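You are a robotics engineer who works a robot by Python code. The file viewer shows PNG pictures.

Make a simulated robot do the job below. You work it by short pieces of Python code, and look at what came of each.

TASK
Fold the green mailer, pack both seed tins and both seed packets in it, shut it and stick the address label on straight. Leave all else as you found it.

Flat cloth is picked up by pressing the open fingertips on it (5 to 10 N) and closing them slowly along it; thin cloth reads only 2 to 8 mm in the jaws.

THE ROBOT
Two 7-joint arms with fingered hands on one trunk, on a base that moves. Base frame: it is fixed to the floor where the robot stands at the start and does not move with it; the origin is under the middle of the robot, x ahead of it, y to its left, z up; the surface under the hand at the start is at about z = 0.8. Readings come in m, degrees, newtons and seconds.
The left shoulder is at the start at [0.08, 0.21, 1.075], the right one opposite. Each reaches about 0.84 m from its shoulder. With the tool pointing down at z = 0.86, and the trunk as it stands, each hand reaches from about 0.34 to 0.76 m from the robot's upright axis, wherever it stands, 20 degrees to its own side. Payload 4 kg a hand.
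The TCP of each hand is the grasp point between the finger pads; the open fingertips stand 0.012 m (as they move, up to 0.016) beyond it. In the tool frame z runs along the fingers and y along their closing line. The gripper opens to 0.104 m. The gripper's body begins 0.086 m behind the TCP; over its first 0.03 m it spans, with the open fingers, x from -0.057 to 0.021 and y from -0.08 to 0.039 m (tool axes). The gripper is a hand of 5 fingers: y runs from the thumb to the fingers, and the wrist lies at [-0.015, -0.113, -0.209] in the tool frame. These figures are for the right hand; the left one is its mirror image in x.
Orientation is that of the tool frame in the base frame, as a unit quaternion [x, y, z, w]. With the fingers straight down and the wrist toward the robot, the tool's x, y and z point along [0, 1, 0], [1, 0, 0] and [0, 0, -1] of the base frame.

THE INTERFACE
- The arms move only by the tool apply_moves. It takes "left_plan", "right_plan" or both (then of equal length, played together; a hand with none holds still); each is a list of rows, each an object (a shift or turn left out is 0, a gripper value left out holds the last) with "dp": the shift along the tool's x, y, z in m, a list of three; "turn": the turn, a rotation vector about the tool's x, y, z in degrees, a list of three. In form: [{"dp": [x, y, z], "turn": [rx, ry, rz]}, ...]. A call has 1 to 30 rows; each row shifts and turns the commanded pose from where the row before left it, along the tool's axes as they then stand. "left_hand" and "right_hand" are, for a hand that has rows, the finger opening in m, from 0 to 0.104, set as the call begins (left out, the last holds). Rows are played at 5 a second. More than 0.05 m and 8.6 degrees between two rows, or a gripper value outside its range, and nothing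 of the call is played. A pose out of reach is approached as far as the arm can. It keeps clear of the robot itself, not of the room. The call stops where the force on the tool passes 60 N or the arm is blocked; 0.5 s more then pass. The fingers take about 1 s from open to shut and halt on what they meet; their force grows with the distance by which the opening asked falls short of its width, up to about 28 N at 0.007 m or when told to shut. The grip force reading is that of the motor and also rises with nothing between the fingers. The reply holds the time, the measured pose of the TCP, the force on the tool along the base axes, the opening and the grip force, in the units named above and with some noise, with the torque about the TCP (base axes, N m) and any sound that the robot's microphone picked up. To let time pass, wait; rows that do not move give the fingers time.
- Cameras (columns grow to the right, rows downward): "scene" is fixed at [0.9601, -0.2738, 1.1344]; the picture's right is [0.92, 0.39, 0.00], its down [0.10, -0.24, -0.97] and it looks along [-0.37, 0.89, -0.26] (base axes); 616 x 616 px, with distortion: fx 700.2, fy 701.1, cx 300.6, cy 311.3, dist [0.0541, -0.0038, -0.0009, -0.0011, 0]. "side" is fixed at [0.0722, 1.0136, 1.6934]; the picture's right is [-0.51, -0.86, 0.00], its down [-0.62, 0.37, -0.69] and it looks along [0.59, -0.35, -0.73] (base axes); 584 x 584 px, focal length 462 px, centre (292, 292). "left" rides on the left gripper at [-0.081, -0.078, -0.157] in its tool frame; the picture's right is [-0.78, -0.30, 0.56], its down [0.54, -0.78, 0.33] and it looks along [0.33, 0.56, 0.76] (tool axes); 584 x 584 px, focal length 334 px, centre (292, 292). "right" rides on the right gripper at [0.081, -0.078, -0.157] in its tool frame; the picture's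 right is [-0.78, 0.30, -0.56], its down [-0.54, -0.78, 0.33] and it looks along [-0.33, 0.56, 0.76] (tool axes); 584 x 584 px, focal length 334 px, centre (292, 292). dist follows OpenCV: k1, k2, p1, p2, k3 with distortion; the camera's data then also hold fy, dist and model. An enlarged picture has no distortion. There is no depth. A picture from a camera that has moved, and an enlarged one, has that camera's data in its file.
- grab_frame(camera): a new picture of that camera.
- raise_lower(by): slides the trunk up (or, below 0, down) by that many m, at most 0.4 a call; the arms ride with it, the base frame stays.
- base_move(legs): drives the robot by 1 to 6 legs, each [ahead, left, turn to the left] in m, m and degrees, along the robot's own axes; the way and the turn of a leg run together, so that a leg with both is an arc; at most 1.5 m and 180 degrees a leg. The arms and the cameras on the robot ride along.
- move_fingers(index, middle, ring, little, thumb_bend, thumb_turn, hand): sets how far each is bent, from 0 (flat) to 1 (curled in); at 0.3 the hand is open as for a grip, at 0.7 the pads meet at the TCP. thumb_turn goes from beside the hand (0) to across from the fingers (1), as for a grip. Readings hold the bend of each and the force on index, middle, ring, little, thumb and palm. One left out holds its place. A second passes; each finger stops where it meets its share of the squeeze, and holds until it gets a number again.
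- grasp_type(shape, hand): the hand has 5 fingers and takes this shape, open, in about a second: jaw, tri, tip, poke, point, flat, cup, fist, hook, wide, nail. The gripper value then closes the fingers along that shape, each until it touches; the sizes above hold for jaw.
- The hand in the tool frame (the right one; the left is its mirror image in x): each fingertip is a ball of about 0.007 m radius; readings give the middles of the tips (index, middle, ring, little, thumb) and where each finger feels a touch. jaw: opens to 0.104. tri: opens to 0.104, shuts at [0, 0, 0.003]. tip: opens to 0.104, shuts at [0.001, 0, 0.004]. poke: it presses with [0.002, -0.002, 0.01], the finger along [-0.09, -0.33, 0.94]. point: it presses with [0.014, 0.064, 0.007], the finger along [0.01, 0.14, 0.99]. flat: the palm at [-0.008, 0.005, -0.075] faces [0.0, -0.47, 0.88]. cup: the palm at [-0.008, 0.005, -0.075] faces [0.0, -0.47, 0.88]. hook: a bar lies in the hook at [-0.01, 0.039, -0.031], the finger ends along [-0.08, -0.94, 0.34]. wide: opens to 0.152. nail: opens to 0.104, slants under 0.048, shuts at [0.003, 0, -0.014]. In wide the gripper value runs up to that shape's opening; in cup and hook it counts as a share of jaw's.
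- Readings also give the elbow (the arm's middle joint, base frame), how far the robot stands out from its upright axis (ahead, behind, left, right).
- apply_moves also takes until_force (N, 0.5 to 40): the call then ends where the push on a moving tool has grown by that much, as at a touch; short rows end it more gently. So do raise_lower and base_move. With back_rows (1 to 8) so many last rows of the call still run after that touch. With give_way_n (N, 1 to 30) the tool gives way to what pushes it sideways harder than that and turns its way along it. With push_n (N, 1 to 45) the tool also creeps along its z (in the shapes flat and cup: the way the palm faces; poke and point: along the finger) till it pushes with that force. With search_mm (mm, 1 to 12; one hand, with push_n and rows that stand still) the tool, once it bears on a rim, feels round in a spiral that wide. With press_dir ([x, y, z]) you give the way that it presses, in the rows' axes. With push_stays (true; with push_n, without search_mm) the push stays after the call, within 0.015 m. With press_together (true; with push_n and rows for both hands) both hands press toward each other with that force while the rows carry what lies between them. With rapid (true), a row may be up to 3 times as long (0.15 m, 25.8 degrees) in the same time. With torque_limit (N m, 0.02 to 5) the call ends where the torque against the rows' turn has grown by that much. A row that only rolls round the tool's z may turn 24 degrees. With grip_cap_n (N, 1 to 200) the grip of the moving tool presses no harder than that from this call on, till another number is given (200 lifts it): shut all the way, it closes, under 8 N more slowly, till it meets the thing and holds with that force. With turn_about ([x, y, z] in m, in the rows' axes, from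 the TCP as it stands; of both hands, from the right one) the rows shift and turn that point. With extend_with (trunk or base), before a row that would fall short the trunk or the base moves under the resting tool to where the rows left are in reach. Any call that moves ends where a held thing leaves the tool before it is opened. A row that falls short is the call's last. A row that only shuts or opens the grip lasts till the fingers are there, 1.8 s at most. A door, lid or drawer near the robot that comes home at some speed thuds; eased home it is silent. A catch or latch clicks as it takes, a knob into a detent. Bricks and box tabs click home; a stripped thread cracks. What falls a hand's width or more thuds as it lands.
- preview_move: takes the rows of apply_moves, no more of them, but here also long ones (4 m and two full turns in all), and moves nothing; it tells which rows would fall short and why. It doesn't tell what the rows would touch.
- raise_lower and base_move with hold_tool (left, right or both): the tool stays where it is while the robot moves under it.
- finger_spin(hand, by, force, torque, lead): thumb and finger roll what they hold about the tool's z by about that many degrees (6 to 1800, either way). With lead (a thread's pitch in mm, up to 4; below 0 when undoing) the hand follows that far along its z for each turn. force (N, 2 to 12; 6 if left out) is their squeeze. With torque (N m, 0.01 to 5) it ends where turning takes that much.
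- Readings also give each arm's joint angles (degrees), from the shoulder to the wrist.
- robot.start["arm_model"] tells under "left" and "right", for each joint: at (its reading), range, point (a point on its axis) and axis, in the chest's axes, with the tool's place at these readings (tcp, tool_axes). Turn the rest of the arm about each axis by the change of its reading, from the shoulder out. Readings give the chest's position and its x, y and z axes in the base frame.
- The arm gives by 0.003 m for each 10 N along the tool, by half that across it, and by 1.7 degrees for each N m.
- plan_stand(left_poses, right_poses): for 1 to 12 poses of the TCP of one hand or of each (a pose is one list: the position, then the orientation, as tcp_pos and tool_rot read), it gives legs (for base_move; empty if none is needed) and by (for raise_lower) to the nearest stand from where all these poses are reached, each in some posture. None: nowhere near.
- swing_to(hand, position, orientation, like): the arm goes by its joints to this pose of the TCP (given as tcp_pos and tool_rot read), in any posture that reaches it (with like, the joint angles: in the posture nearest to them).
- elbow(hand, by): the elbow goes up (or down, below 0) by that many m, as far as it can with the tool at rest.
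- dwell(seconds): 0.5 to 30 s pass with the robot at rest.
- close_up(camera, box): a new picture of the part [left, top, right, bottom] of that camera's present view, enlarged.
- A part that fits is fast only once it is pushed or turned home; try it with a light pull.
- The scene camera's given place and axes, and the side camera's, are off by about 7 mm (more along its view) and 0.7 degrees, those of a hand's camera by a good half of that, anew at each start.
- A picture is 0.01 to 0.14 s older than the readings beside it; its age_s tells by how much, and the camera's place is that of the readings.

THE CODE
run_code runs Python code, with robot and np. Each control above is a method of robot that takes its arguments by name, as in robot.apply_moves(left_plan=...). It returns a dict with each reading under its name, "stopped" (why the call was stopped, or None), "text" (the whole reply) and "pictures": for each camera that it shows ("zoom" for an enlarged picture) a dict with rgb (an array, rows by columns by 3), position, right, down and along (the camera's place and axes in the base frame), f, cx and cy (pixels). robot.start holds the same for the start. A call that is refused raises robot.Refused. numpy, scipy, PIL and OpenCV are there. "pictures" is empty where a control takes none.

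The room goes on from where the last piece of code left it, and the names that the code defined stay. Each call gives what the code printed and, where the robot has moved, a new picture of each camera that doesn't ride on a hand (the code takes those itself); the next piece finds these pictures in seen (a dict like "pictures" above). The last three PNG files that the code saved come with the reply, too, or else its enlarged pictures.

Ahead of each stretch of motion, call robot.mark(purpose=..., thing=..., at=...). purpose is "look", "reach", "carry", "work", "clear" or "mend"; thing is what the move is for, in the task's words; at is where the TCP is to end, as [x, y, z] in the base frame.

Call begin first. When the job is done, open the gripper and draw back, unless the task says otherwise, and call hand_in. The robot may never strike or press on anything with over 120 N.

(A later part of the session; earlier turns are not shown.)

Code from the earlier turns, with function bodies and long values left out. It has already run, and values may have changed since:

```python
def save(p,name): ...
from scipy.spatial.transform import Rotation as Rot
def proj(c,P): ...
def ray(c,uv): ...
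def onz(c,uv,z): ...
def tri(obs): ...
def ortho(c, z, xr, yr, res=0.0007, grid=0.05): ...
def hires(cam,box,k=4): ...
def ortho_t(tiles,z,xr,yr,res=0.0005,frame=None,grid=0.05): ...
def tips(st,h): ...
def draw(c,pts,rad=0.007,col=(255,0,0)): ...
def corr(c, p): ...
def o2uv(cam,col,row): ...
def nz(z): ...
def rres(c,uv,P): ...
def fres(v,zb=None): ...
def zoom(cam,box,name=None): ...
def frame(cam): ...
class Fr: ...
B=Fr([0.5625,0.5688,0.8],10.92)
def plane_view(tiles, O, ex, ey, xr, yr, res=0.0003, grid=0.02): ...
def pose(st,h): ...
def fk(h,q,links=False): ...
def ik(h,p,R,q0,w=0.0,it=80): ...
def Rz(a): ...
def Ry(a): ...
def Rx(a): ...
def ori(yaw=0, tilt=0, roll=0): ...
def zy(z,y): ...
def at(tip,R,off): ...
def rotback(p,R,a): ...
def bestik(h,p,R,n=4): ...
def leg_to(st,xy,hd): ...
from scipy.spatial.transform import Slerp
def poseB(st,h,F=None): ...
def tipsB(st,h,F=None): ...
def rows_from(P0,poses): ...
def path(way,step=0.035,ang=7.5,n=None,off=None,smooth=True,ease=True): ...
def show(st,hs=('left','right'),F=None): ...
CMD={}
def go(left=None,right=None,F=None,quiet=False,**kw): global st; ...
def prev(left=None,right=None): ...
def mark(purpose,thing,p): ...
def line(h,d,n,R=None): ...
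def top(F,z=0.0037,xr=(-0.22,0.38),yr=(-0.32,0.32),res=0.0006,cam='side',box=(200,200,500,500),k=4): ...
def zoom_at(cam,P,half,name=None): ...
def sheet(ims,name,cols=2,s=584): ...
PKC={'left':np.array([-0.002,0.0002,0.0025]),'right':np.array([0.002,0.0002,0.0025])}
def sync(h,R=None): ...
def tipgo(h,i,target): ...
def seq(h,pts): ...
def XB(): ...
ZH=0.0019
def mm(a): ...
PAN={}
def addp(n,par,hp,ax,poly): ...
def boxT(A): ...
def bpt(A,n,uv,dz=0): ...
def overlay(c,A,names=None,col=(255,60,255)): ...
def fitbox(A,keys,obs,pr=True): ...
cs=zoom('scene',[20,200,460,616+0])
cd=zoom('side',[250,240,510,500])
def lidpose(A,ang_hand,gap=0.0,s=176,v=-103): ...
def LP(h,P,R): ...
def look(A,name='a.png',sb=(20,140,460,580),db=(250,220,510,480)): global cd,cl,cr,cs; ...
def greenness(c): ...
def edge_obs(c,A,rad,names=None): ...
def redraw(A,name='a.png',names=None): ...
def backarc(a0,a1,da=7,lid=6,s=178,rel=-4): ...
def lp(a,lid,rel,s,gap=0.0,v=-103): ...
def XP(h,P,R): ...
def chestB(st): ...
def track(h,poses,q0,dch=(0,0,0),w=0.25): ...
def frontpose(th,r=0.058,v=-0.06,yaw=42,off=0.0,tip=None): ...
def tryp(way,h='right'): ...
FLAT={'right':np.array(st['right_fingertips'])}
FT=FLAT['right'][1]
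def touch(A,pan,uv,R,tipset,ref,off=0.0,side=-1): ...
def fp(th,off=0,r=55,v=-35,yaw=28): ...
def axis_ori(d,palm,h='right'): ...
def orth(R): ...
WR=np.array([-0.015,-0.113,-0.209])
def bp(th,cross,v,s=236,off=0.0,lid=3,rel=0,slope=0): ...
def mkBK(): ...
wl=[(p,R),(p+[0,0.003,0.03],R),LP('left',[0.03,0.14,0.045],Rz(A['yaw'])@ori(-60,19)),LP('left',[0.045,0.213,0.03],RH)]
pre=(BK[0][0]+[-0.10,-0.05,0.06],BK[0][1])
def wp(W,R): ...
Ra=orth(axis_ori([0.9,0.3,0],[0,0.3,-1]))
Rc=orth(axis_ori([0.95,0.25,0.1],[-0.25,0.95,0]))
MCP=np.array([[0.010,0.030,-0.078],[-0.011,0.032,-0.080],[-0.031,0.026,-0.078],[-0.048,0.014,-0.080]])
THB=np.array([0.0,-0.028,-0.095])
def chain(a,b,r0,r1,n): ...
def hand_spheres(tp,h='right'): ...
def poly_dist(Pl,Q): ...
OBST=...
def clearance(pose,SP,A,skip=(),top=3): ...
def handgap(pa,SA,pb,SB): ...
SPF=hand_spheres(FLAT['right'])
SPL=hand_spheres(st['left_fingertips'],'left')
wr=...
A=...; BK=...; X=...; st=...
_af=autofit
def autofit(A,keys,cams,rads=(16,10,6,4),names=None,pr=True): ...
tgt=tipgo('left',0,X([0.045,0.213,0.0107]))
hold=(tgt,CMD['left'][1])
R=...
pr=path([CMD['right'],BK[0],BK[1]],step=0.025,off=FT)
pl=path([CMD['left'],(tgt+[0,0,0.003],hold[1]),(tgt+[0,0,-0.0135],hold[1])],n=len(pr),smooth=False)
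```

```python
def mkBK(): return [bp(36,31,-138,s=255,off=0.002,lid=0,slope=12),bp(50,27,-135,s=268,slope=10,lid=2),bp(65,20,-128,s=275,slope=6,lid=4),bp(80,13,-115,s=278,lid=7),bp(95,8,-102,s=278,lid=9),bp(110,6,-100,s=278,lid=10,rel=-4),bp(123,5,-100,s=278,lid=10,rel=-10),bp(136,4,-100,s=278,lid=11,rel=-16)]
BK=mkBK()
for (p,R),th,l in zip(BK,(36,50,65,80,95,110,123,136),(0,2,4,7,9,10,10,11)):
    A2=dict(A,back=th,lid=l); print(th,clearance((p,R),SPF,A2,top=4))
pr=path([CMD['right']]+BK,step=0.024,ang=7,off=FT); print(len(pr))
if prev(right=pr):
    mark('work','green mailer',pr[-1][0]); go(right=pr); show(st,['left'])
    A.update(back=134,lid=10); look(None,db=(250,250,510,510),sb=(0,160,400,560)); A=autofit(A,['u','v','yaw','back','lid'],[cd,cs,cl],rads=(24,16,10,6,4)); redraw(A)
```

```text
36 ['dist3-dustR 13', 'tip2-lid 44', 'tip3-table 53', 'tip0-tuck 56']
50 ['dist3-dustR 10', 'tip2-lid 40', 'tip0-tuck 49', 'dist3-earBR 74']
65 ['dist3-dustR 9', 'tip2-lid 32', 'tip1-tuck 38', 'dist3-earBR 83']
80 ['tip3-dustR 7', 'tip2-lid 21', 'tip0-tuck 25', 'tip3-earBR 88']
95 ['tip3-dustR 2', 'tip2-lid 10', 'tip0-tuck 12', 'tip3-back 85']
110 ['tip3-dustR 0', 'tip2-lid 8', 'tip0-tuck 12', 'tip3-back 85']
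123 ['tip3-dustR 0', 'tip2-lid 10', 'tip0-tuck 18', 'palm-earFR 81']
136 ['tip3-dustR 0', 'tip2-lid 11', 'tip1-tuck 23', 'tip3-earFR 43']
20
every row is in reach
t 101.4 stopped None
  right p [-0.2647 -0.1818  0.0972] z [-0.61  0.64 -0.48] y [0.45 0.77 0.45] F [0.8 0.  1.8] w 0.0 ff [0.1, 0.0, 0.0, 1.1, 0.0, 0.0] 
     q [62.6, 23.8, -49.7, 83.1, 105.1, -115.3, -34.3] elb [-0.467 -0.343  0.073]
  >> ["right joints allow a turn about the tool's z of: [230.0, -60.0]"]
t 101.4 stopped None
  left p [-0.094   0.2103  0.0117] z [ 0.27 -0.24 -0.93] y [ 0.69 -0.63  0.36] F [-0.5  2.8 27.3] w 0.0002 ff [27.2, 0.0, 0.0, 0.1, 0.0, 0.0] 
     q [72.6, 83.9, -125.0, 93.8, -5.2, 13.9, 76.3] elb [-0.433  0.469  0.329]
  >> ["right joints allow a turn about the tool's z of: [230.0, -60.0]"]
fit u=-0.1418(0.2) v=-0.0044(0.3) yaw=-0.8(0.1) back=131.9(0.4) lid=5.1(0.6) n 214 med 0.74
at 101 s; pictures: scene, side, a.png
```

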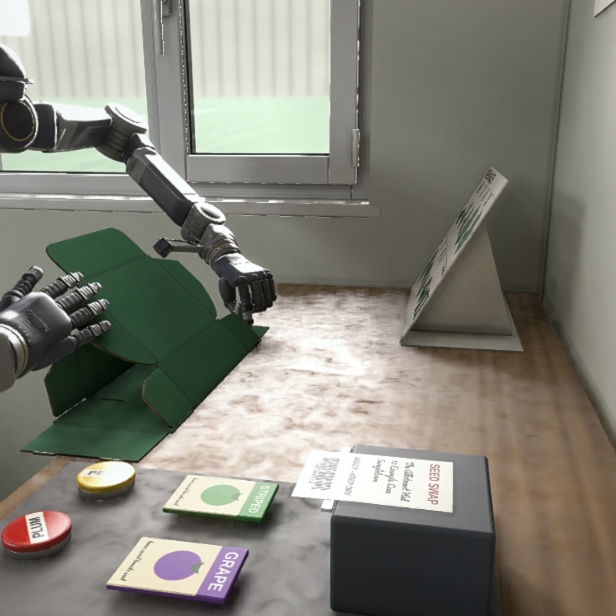

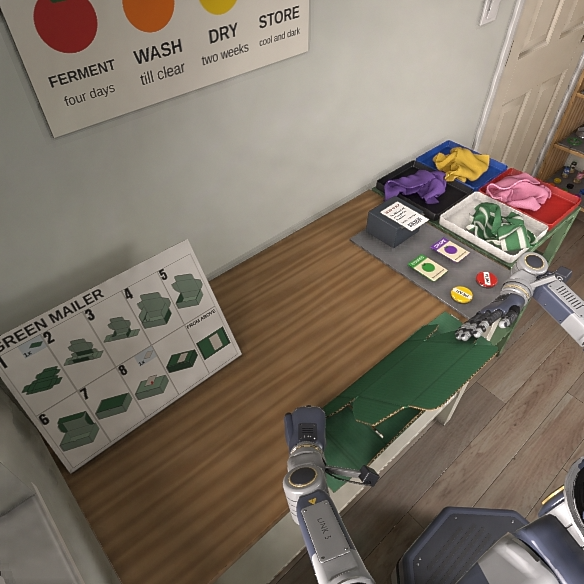

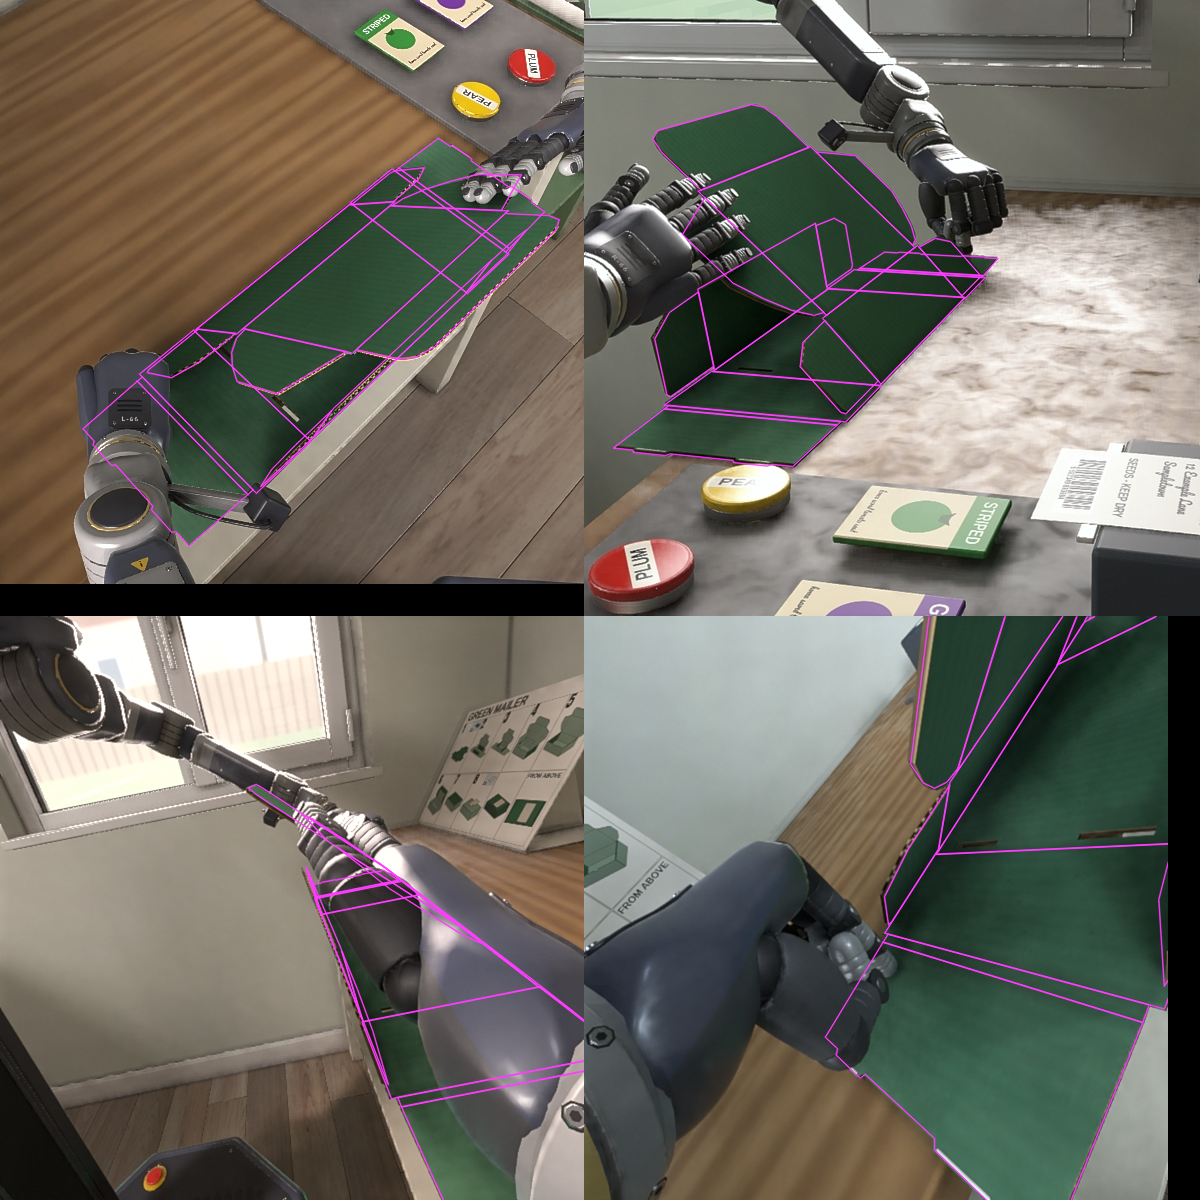

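```python
X=Fr([A['u'],A['v'],0],A['yaw'])
t3=tipsB(st,'right')[3]; H=X([0.074,0,0.002]); ax=X.R[:,1]
def rot_about(P,H,ax,deg): return H+Rot.from_rotvec(np.array(ax)*np.radians(deg)).as_matrix()@(np.array(P)-H)
p,R=CMD['right']; print(p-poseB(st,'right')[0],np.degrees(Rot.from_matrix(R.T@poseB(st,'right')[1]).magnitude()))
pr=[(p+rot_about(t3,H,ax,-a)-t3,R) for a in (3,6.5,10,12)]
print(clearance(pr[-1],SPF,dict(A,back=142,lid=7),top=6))
if prev(right=pr):
    mark('work','green mailer',pr[-1][0]); go(right=pr)
    A.update(back=141,lid=7); look(None,db=(250,250,510,510),sb=(0,160,400,560)); A=autofit(A,['u','v','yaw','back','lid'],[cd,cs,cl],rads=(16,10,6,4)); redraw(A)
```

```text
[-0.      0.0019  0.0016] 0.38654535998775386
['tip3-dustR -7', 'tip2-lid 5', 'tip0-tuck 22', 'tip3-earFR 30', 'tip2-front 32', 'palm-inR 67']
every row is in reach
t 102.7 stopped None
  right p [-0.2818 -0.1809  0.0748] z [-0.6   0.64 -0.48] y [0.45 0.77 0.45] F [1.9 0.4 2.1] w 0.0 ff [0.0, 0.0, 0.0, 2.8, 0.0, 0.0] 
     q [71.4, 21.0, -58.0, 83.9, 102.9, -115.7, -38.5] elb [-0.487 -0.338  0.066]
  >> ["right joints allow a turn about the tool's z of: [240.0, -70.0]"]
fit u=-0.1415(0.2) v=-0.0042(0.3) yaw=-0.7(0.1) back=136.3(0.2) lid=14.7(0.3) n 247 med 0.79
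at 103 s; pictures: scene, side, a.png
```

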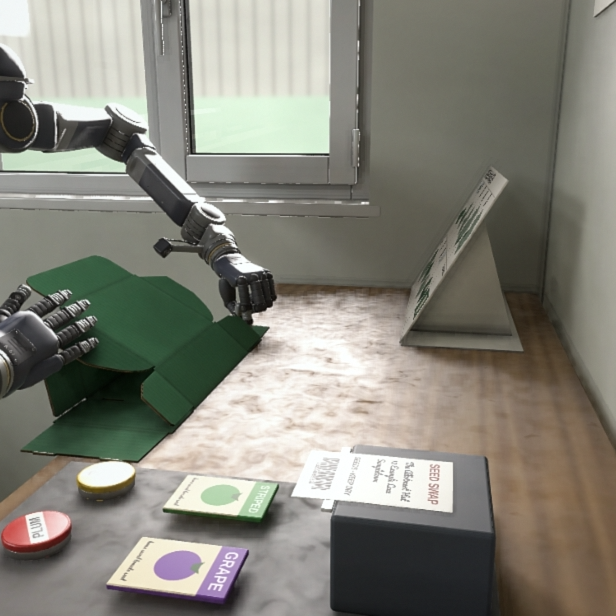

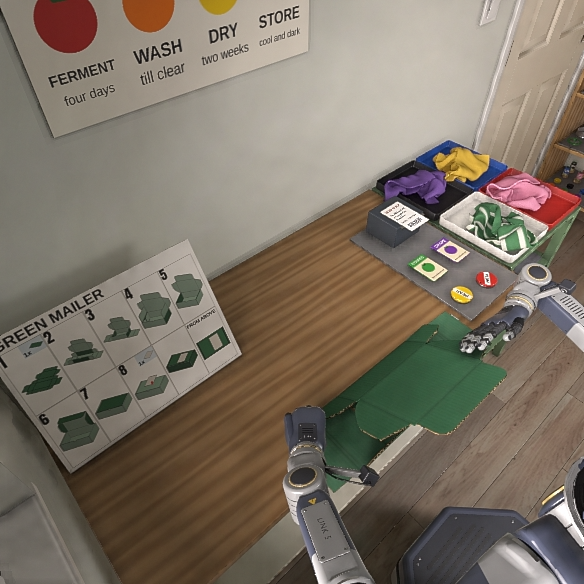

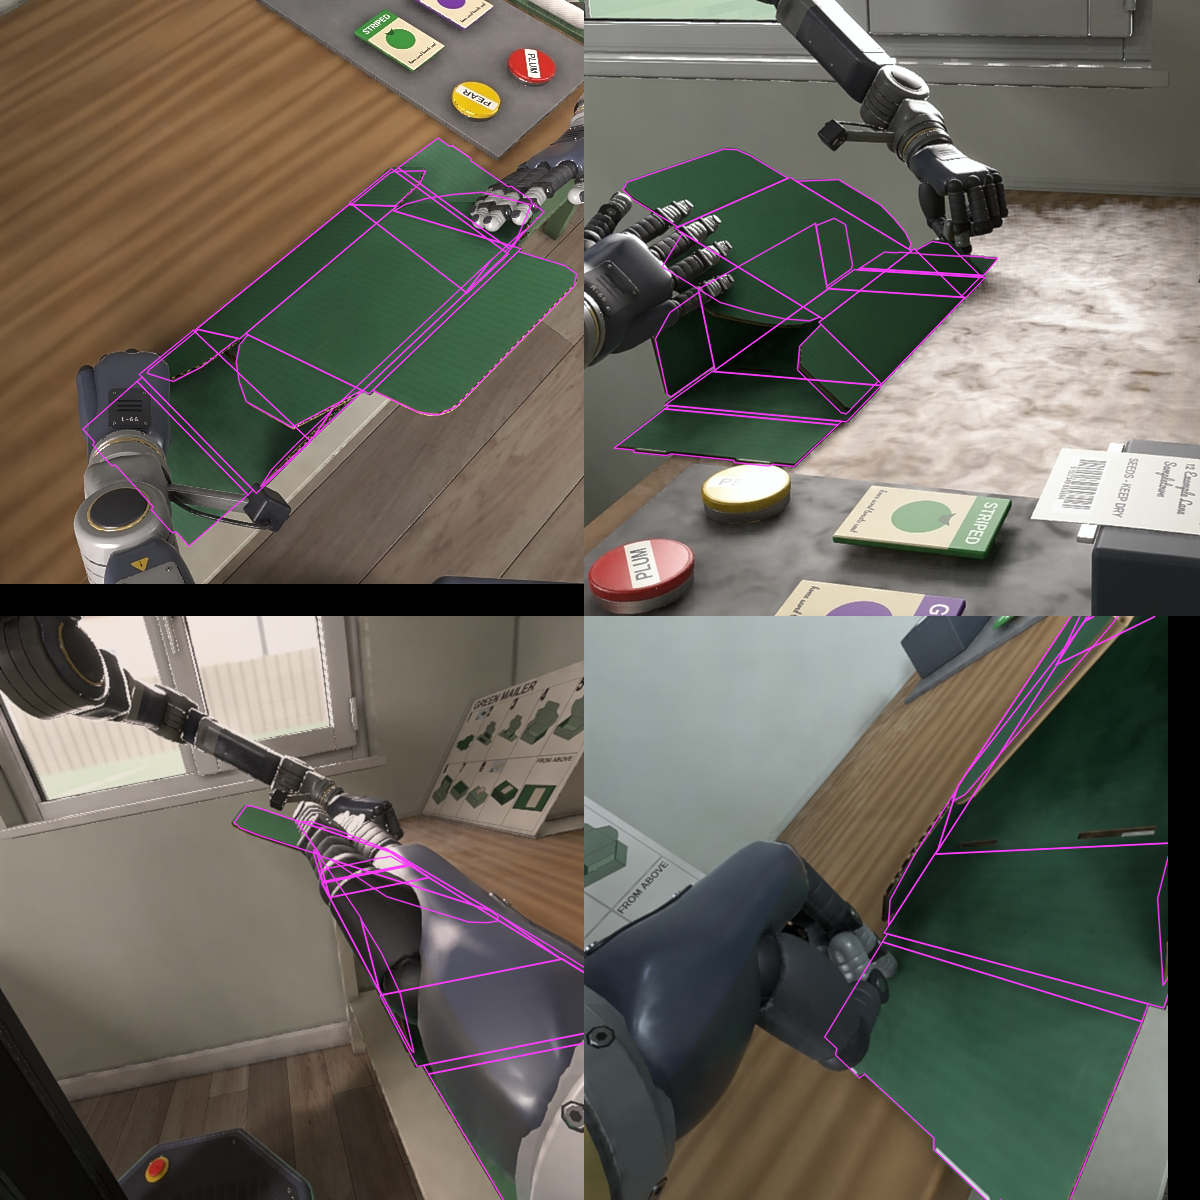

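```python
X=Fr([A['u'],A['v'],0],A['yaw'])
way=[CMD['right'],bp(125,6,-102,s=272,lid=7,rel=-12,off=0.002),bp(100,10,-108,s=265,lid=3,rel=-3,off=0.003),bp(80,15,-122,s=258,lid=0,off=0.004),bp(72,22,-140,s=250,lid=0,off=0.006),bp(72,24,-200,s=235,lid=0,off=0.02)]
pr=path(way,step=0.03,ang=8,off=FT); print(len(pr))
if prev(right=pr):
    mark('clear','green mailer',pr[-1][0]); go(right=pr)
    A.update(back=78,lid=2); look(None,db=(250,230,510,490),sb=(0,140,420,560)); A=autofit(A,['u','v','yaw','back','lid','front'],[cd,cs,cl,cr],rads=(16,10,6,4)); redraw(A)
```

```text
14
every row is in reach
t 107.0 stopped None
  right p [-0.0666 -0.2365  0.1818] z [-0.44  0.89  0.14] y [ 0.84  0.46 -0.27] F [ 0.   0.7 -0.1] w 0.0 ff [0.1, 0.1, 0.0, 0.1, 0.1, 0.1] 
     q [52.9, 53.2, -58.7, 52.7, 130.3, -90.6, 15.8] elb [-0.377 -0.439  0.162]
  >> ["right joints allow a turn about the tool's z of: [70.0, -60.0]"]
fit u=-0.1427(0.2) v=-0.0036(0.3) yaw=-0.9(0.1) back=65.8(0.4) lid=1.5(0.5) front=82.0(0.8) n 258 med 0.7
at 107 s; pictures: scene, side, a.png
```

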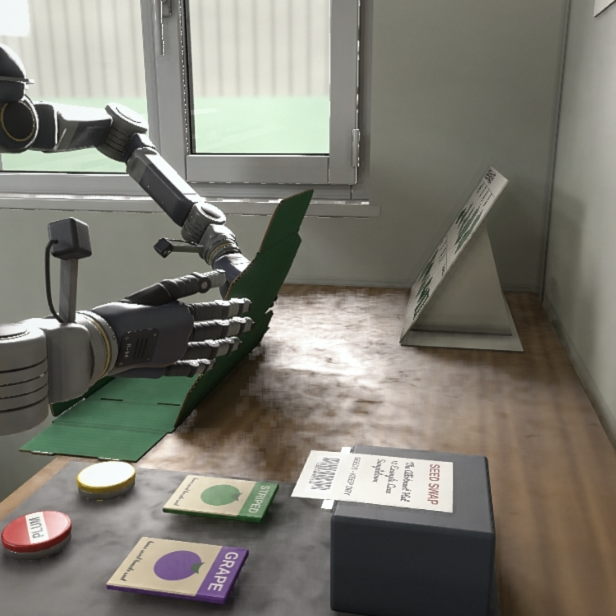

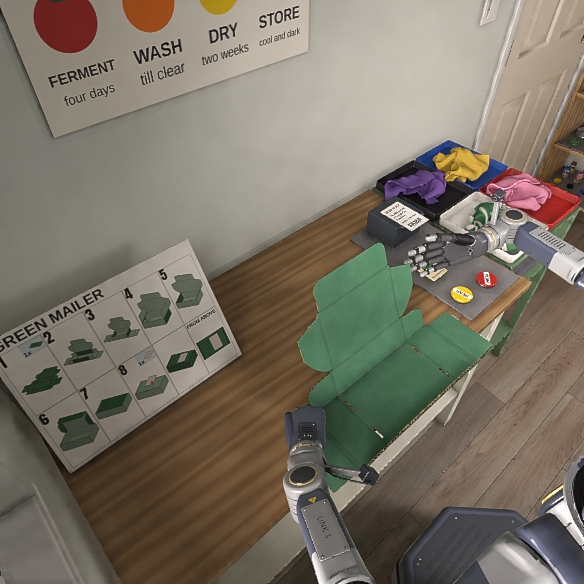

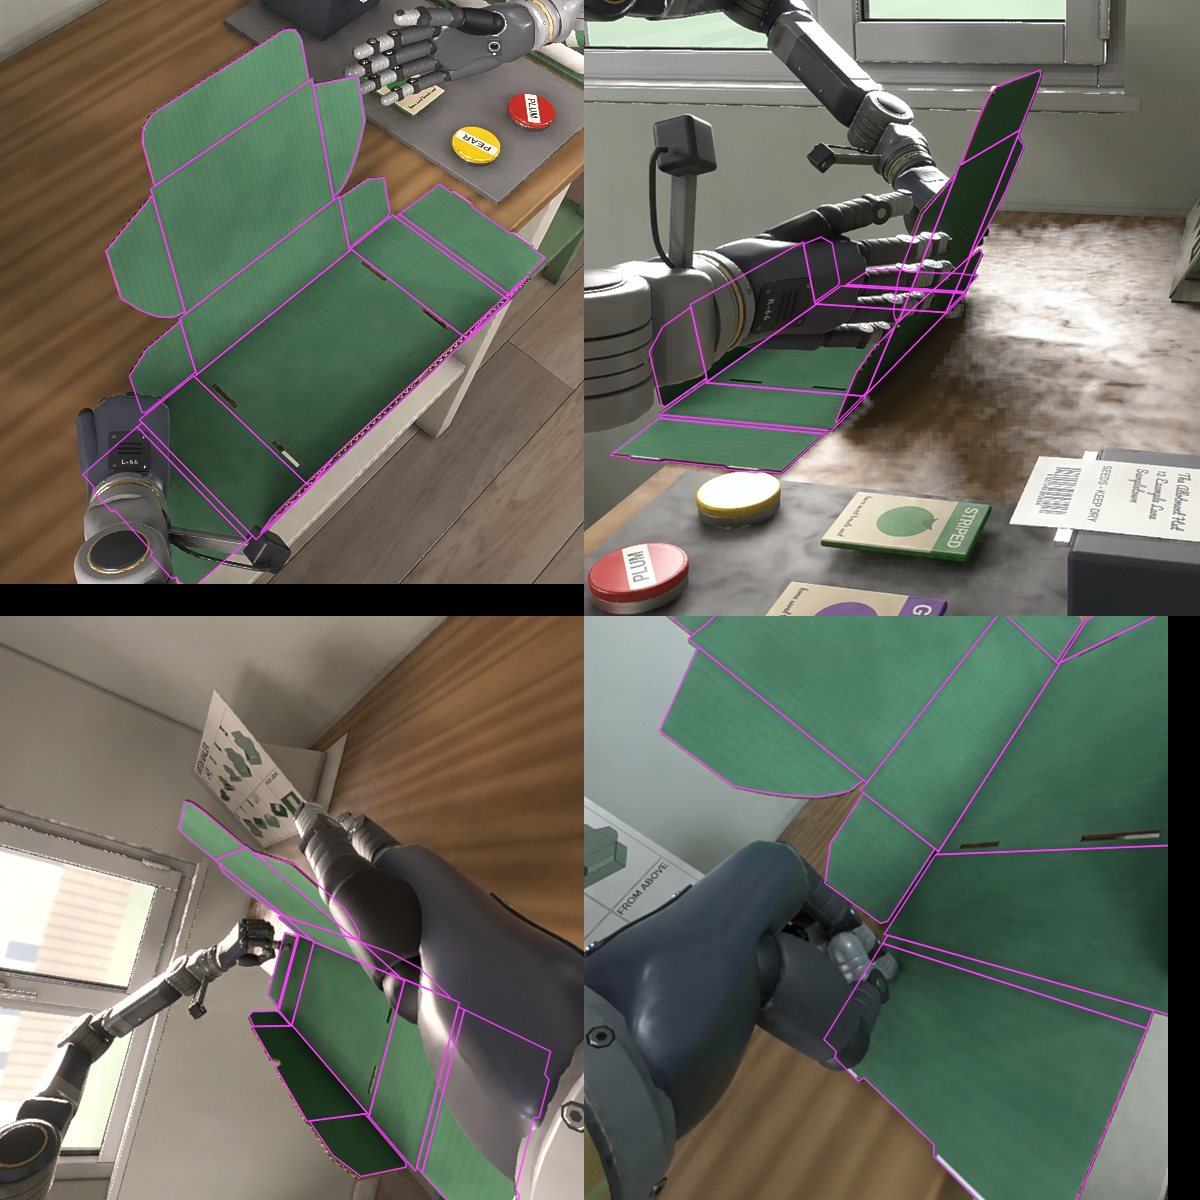

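```python
X=Fr([A['u'],A['v'],0],A['yaw'])
def earpose(h,end,al,wall,yaw,inc,r=53,hh=34,off=0.0,palm=-1):
    S='R' if h=='right' else 'L'; s=-1 if h=='right' else 1; e=1 if end=='B' else -1
    A2=dict(A); A2['back' if end=='B' else 'front']=wall; A2['ear'+end+S]=al
    y,i=np.radians(yaw),np.radians(inc)
    d=X.R@np.array([np.cos(y)*np.cos(i),-s*np.sin(y)*np.cos(i),-np.sin(i)]); n=X.R@np.array([-np.sin(y),-s*np.cos(y),0])
    R=orth(axis_ori(d,n)); return touch(A2,'ear'+end+S,(e*(74+hh),s*(115+r)),R,FLAT[h][:3],1,off),A2
EB=[earpose('right','B',0,66,82,34,r=95,hh=40,off=0.014),earpose('right','B',0,66,84,34,r=56,hh=40,off=0.006),earpose('right','B',15,82,84,34,r=55,hh=37),earpose('right','B',45,84,84,34,hh=34),earpose('right','B',70,76,84,34,hh=30),
    earpose('right','B',92,66,84,34,hh=26),earpose('right','B',115,60,86,34,hh=26),earpose('right','B',138,56,88,34,hh=26)]
RH=Rz(A['yaw'])@ori(-80,16); hold=LP('left',[0.01,0.03,0.0107],RH)
for ps,A2 in EB: print(X.inv(ps[0]+ps[1]@FT).round(3),clearance(ps,SPF,A2,top=5),handgap(hold,SPL,ps,SPF))
print(clearance(hold,SPL,dict(A,back=90),skip=('tip0','dist0')))
print(tryp([e[0] for e in EB]))
```

```text
[ 0.122 -0.21   0.025] ['tip3-table 0', 'dist3-mat 8', 'prox3-tins 9', 'prox3-packets 19', 'tip0-earBR 25'] prox1/tip0 223
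[ 0.115 -0.171  0.028] ['tip3-table 4', 'tip0-earBR 6', 'tip3-inR 27', 'palm-tins 27', 'tip4-dustR 28'] prox1/tip0 185
[ 0.08  -0.172  0.039] ['tip0-earBR 0', 'tip3-inR 11', 'tip3-table 15', 'tip2-outR 16', 'tip2-strR 16'] prox1/tip0 174
[ 0.051 -0.163  0.039] ['tip0-earBR 0', 'tip3-inR 11', 'tip3-table 15', 'tip2-outR 16', 'tip2-strR 17'] prox1/tip0 159
[ 0.038 -0.147  0.042] ['tip0-earBR 0', 'tip3-inR 14', 'tip3-strR 14', 'tip3-outR 16', 'tip3-table 18'] prox1/tip0 142
[ 0.036 -0.125  0.048] ['tip0-earBR 0', 'tip3-outR 20', 'tip3-strR 22', 'tip3-table 23', 'tip3-inR 26'] prox1/tip0 121
[ 0.042 -0.1    0.05 ] ['tip1-earBR 0', 'tip3-outR 23', 'tip3-table 26', 'tip2-base 28', 'dist3-strR 38'] prox1/tip0 98
[ 0.054 -0.081  0.047] ['tip1-earBR 0', 'tip3-outR 19', 'tip3-table 23', 'tip3-base 24', 'dist2-back 29'] prox1/tip0 82
['palm-lid 1', 'tip0-table 3', 'prox3-back 9']
every row is in reach
at 107 s; pictures: scene, side
```

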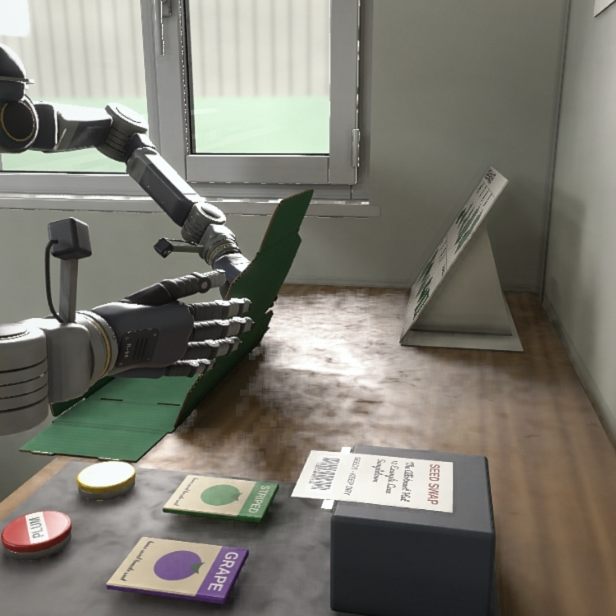

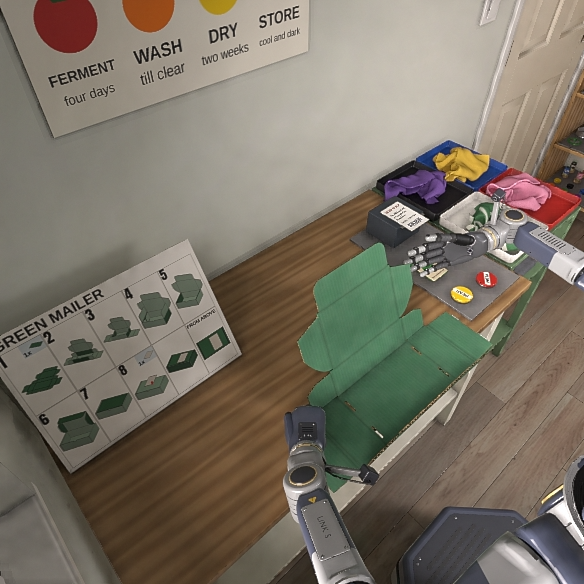

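```python
def earpose(h,end,al,wall,yaw,inc,r=53,hh=34,off=0.0,roll=0):
    S='R' if h=='right' else 'L'; s=-1 if h=='right' else 1; e=1 if end=='B' else -1
    A2=dict(A); A2['back' if end=='B' else 'front']=wall; A2['ear'+end+S]=al
    y,i=np.radians(yaw),np.radians(inc)
    d=np.array([np.cos(y)*np.cos(i),-s*np.sin(y)*np.cos(i),-np.sin(i)]); n=np.array([-np.sin(y),-s*np.cos(y),0])
    up=np.array([np.cos(y)*np.sin(i),-s*np.sin(y)*np.sin(i),np.cos(i)]); n=n*np.cos(np.radians(roll))+up*np.sin(np.radians(roll))
    R=orth(axis_ori(X.R@d,X.R@n)); return touch(A2,'ear'+end+S,(e*(74+hh),s*(115+r)),R,FLAT[h][:3],1,off),A2
EB=[earpose('right','B',0,66,80,34,r=92,hh=62,off=0.02,roll=22),earpose('right','B',0,66,82,38,r=57,hh=46,off=0.006,roll=24),earpose('right','B',15,86,84,38,r=55,hh=38,roll=14),earpose('right','B',45,86,84,38,hh=34,roll=12),earpose('right','B',70,78,84,38,hh=30,roll=10),
    earpose('right','B',92,66,84,36,hh=26,roll=6),earpose('right','B',115,60,86,34,hh=25),earpose('right','B',140,56,88,34,hh=25)]
RH=Rz(A['yaw'])@ori(-72,18); hold=LP('left',[0.002,0.03,0.0107],RH)
for ps,A2 in EB: print(X.inv(ps[0]+ps[1]@FT).round(3),clearance(ps,SPF,A2,top=4),handgap(hold,SPL,ps,SPF))
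print(clearance(hold,SPL,dict(A,back=90,front=95),skip=('tip0','dist0'),top=5))
p,R=CMD['left']
wl=[(p,R),(p+[-0.003,-0.002,0.035],R),LP('left',[0.01,0.13,0.04],Rz(A['yaw'])@ori(-60,19)),LP('left',[0.002,0.035,0.022],RH),LP('left',[0.002,0.03,0.015],RH)]
pl=path(wl,n=10,off=PKC['left']); pr=path([CMD['right'],EB[0][0],EB[1][0]],n=10,off=FT)
for a,b in zip(pl,pr): print(clearance(a,SPL,A,skip=('tip0','dist0'),top=2),clearance(b,SPF,A,top=2))
pr2=path([e[0] for e in EB[1:]],step=0.014,off=FT); print(len(pr2))
prev(pl+[pl[-1]]*len(pr2),pr+pr2)
```

```text
[ 0.133 -0.207  0.044] ['prox3-tins 23', 'tip3-table 24', 'dist3-mat 31', 'tip1-earBR 36'] prox1/tip1 236
[ 0.114 -0.172  0.035] ['tip2-earBR 7', 'tip4-dustR 17', 'tip3-table 19', 'tip3-inR 19'] prox1/tip0 196
[ 0.075 -0.171  0.04 ] ['tip2-earBR 2', 'tip4-dustR 17', 'tip3-inR 18', 'tip2-strR 20'] prox1/tip0 177
[ 0.047 -0.161  0.038] ['tip0-earBR 0', 'tip3-inR 16', 'tip2-outR 18', 'tip3-table 19'] prox1/tip0 160
[ 0.036 -0.147  0.041] ['tip0-earBR 0', 'tip3-inR 18', 'tip3-strR 18', 'tip3-outR 19'] prox1/tip0 145
[ 0.036 -0.126  0.048] ['tip0-earBR 0', 'tip3-outR 22', 'tip3-strR 25', 'tip3-table 26'] prox1/tip0 125
[ 0.042 -0.1    0.05 ] ['tip1-earBR 0', 'tip3-outR 22', 'tip3-table 25', 'tip2-base 27'] prox1/tip0 102
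[ 0.054 -0.08   0.046] ['tip1-earBR 0', 'tip3-outR 18', 'tip3-table 21', 'tip3-base 22'] prox1/tip0 85
['tip0-table 3', 'palm-lid 13', 'prox3-back 20', 'dist1-base 28', 'palm-dustL 33']
['tip0-table 9', 'prox1-earBL 31'] ['tip1-dustR 42', 'tip3-earBR 69']
['tip0-table 25', 'prox1-earBL 38'] ['tip0-dustR 45', 'tip3-earBR 63']
['tip0-table 29', 'prox2-earBL 39'] ['tip0-dustR 47', 'prox3-packets 52']
['tip0-table 31', 'prox2-earBL 44'] ['prox3-packets 44', 'prox3-tins 44']
['tip0-table 32', 'prox2-earBL 51'] ['prox3-tins 36', 'tip3-table 37']
['tip0-table 31', 'thumb-earFL 50'] ['prox3-tins 29', 'tip3-table 30']
['tip0-table 28', 'thumb-earFL 50'] ['prox3-tins 25', 'tip3-table 25']
['tip0-table 23', 'dist1-base 48'] ['tip3-table 22', 'prox3-tins 24']
['tip0-table 15', 'dist1-base 40'] ['tip2-earBR 15', 'tip3-table 19']
['tip0-table 7', 'dist1-base 32'] ['tip2-earBR 7', 'tip4-dustR 17']
14
every row is in reach
at 107 s; pictures: scene, side
```

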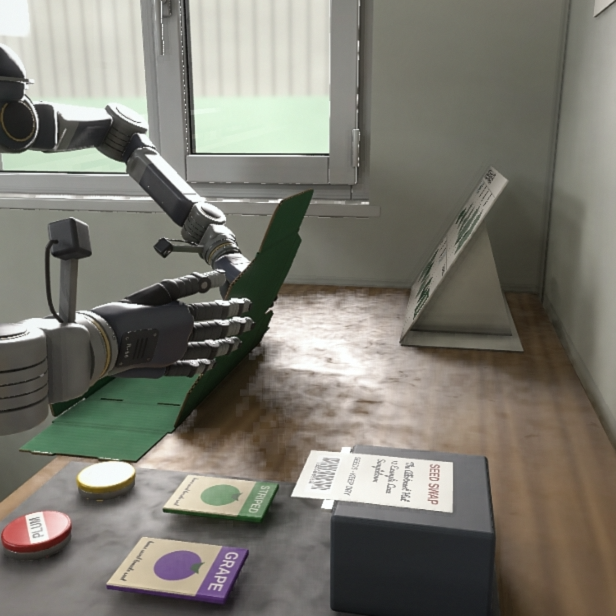

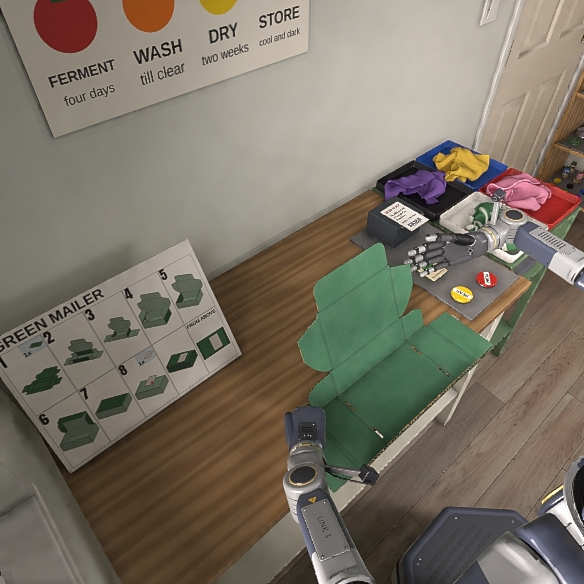

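```python
mark('reach','green mailer',pr[-1][0]); go(pl,pr,quiet=True)
tgt=tipgo('left',0,X([0.002,0.03,0.0107-0.011])); go(line('left',tgt-CMD['left'][0],3)); print(X.inv(tipsB(st,'left')[0]))
d=CMD['right'][0]-poseB(st,'right')[0]; print('err',d)
pr2=[(p+d,R) for p,R in pr2]
mark('work','green mailer',pr2[-1][0]); go(right=pr2); print(X.inv(tipsB(st,'right')))
A2=dict(A,back=58,earBR=132); look(None,db=(280,230,500,450),sb=(0,220,360,580)); A2=autofit(A2,['u','v','yaw','back'],[cd,cs,cl],rads=(16,10,6,4)); redraw(A2)
```

```text
t 111.3 stopped None
  left p [-0.1366  0.0273  0.0117] z [ 0.09 -0.31 -0.95] y [ 0.28 -0.9   0.32] F [-1.8  1.9 18.6] w 0.0002 ff [19.1, 0.0, 0.0, 0.1, 0.1, 0.0] 
     q [45.3, 87.2, -126.8, 95.2, -6.3, 16.4, 77.6] elb [-0.308  0.402  0.351]
  >> ["left joints allow a turn about the tool's z of: [280.0, -180.0]"]
[0.0036 0.0294 0.0096]
err [-0.0001 -0.0008  0.0006]
t 114.6 stopped None
  right p [-0.1727 -0.1345  0.0964] z [-0.76  0.55 -0.35] y [ 0.65  0.62 -0.44] F [-0.5 -0.6  0.3] w 0.0961 ff [0.0, 0.6, 0.1, 0.0, 0.0, 0.1] 
     q [51.5, 54.8, -75.3, 76.1, 109.3, -88.3, 15.1] elb [-0.367 -0.441  0.177]
  >> ["right joints allow a turn about the tool's z of: [120.0, -70.0]"]
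[[ 0.0525 -0.0772  0.0731]
 [ 0.0539 -0.0802  0.0492]
 [ 0.0524 -0.1015  0.0343]
 [ 0.0466 -0.1343  0.0302]
 [ 0.0445 -0.0998  0.1212]]
fit u=-0.1441(0.2) v=-0.0031(0.4) yaw=0.1(0.1) back=60.8(0.1) n 255 med 0.6
at 115 s; pictures: scene, side, a.png
```

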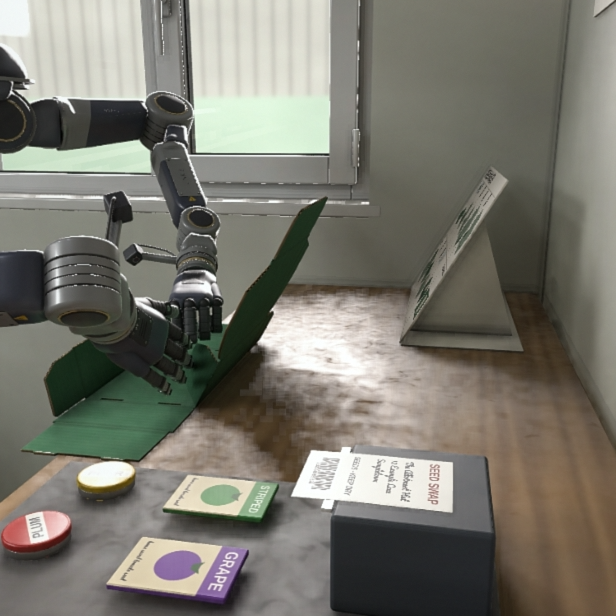

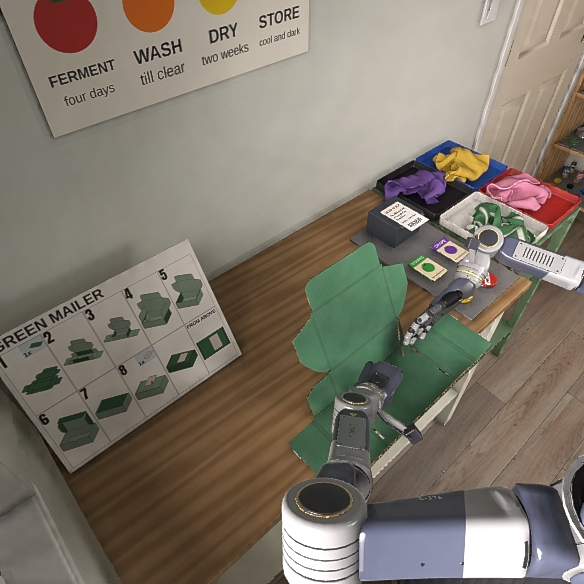

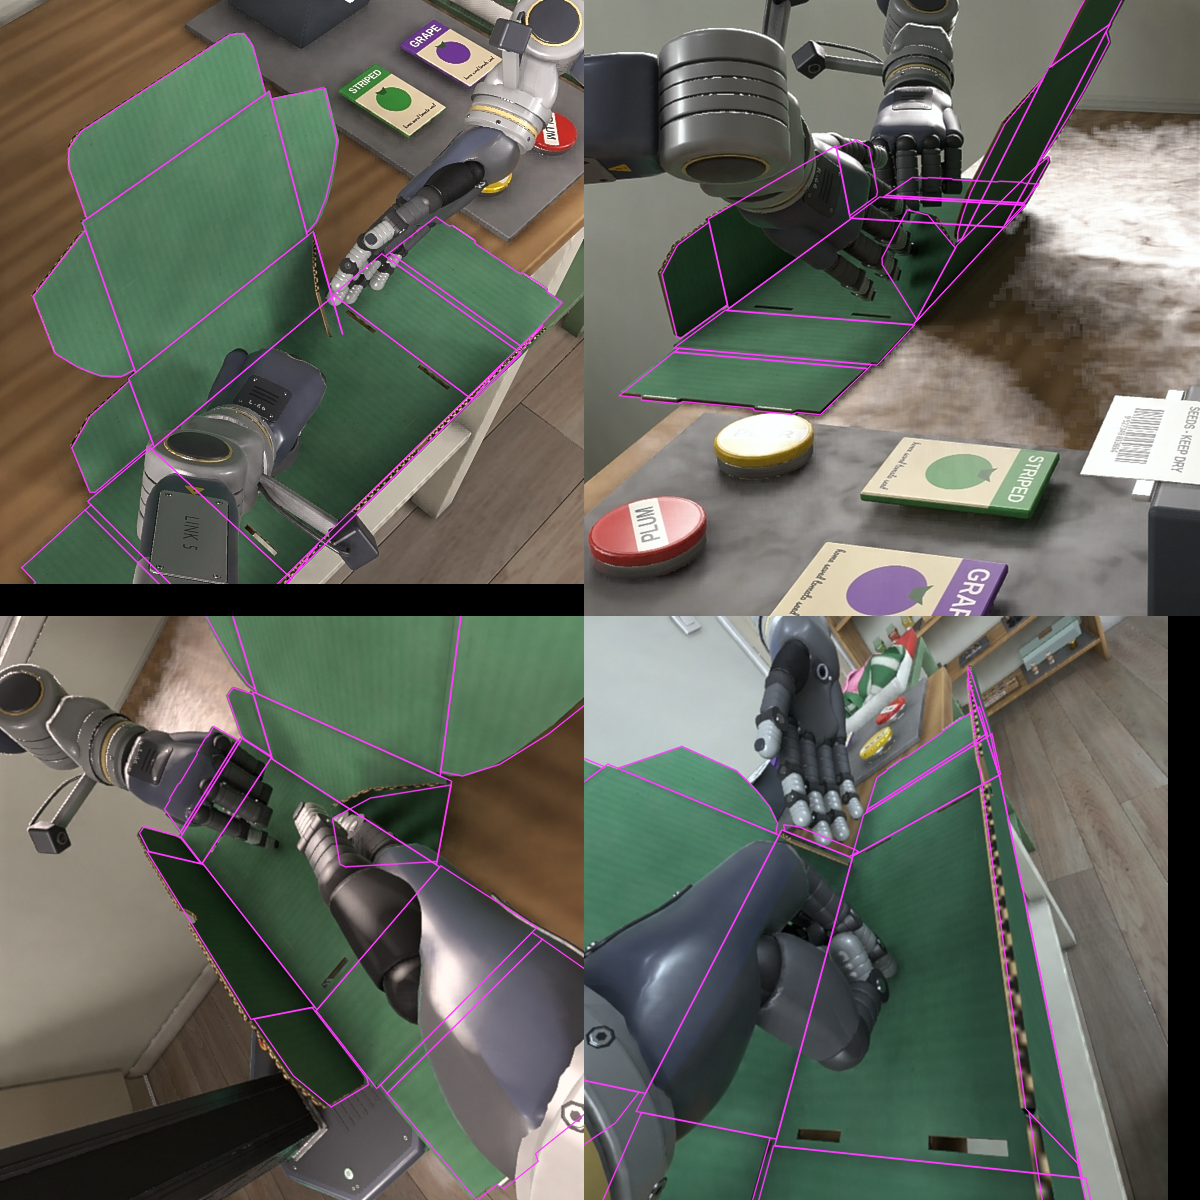

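```python
A.update({k:A2[k] for k in('u','v','yaw')}); X=Fr([A['u'],A['v'],0],A['yaw'])
A2=fitbox(A2,['earBR'],[(cd,(329,336),'earBR',(77.5,183))])
A.update(earBR=80,back=65)
def EFlist(h,amax=142): return [earpose(h,'F',0,82,76,32,r=95,hh=42,off=0.014),earpose(h,'F',0,82,76,32,r=55,hh=38,off=0.004),earpose(h,'F',20,90,78,32,hh=36),earpose(h,'F',45,89,80,32,hh=36),earpose(h,'F',70,86,82,32,hh=36),
    earpose(h,'F',95,82,85,32,hh=35),earpose(h,'F',120,78,88,32,hh=34),earpose(h,'F',amax,76,90,32,hh=34)]
EF=EFlist('right')
p,R=CMD['right']
def FP_(P,R,h='right'): return (at(X(P),R,FLAT[h][1]),R)
way=[(p,R),FP_([0.03,-0.115,0.046],R),FP_([0.02,-0.165,0.046],R),FP_([-0.035,-0.21,0.045],EF[0][0][1]),EF[0][0],EF[1][0]]
pr=path(way,step=0.03,off=FT)
for b in pr: print(clearance(b,SPF,A,top=2))
for ps,A2 in EF: print(X.inv(ps[0]+ps[1]@FT).round(3),clearance(ps,SPF,A2,top=4),handgap(hold,SPL,ps,SPF))
pr2=path([e[0] for e in EF[1:]],step=0.016,off=FT)
if prev(right=pr+pr2):
    mark('reach','green mailer',pr[-1][0]); go(right=pr)
    look(None,db=(280,230,500,450),sb=(0,220,360,580)); A=autofit(A,['u','v','yaw','back'],[cd,cs,cl],rads=(10,6,4)); redraw(A)
```

```text
{'earBR': 129.9} res mm [ -53.1 -201.2]
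['dist1-earBR -9', 'tip3-outR 18']
['dist1-earBR -7', 'tip3-outR 18']
['tip0-earBR 9', 'tip3-inR 18']
['tip3-inR 18', 'tip3-table 22']
['tip3-inR 17', 'tip3-table 21']
['tip3-inR 16', 'tip3-table 24']
['tip3-inR 15', 'tip1-earFR 28']
['tip1-earFR 19', 'tip2-inR 29']
['tip1-earFR 26', 'tip2-inR 41']
['tip1-earFR 12', 'tip2-outR 35']
['tip0-earFR 4', 'tip2-outR 26']
[-0.104 -0.21   0.04 ] ['tip1-earFR 27', 'tip2-inR 41', 'tip1-outR 44', 'tip1-strR 44'] palm/tip0 235
[-0.093 -0.17   0.037] ['tip0-earFR 4', 'tip2-outR 26', 'tip2-strR 29', 'tip2-inR 30'] palm/tip0 195
[-0.064 -0.168  0.038] ['tip1-earFR 0', 'tip3-inR 12', 'tip2-outR 15', 'tip2-strR 15'] prox0/tip0 181
[-0.044 -0.159  0.038] ['tip0-earFR 0', 'tip3-inR 9', 'tip3-strR 14', 'tip2-outR 15'] prox0/tip0 167
[-0.031 -0.143  0.041] ['tip0-earFR 0', 'tip3-strR 11', 'tip3-inR 12', 'tip3-outR 12'] prox0/tip0 149
[-0.026 -0.121  0.044] ['tip0-earFR 0', 'tip3-outR 15', 'tip3-table 20', 'tip3-strR 20'] prox0/tip0 127
[-0.032 -0.097  0.046] ['tip0-earFR 0', 'tip3-outR 16', 'tip2-base 22', 'tip3-table 23'] prox0/tip0 104
[-0.044 -0.079  0.044] ['tip1-earFR 0', 'tip3-outR 15', 'tip3-base 18', 'tip3-front 25'] prox0/tip0 92
every row is in reach
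t 118.3 stopped None
  right p [-0.3292 -0.2072  0.0843] z [-0.64  0.7  -0.32] y [ 0.76  0.5  -0.42] F [ 0.3  0.4 -0.4] w 0.0961 ff [0.1, 0.0, 0.0, 0.0, 0.1, 0.0] 
     q [99.8, 63.6, -109.3, 106.1, 119.4, -76.8, 6.3] elb [-0.568 -0.504  0.224]
  >> ["right joints allow a turn about the tool's z of: [180.0, -110.0]"]
fit u=-0.1441(0.2) v=-0.0033(0.4) yaw=0.1(0.1) back=59.4(0.1) n 277 med 0.71
at 118 s; pictures: scene, side, a.png
```

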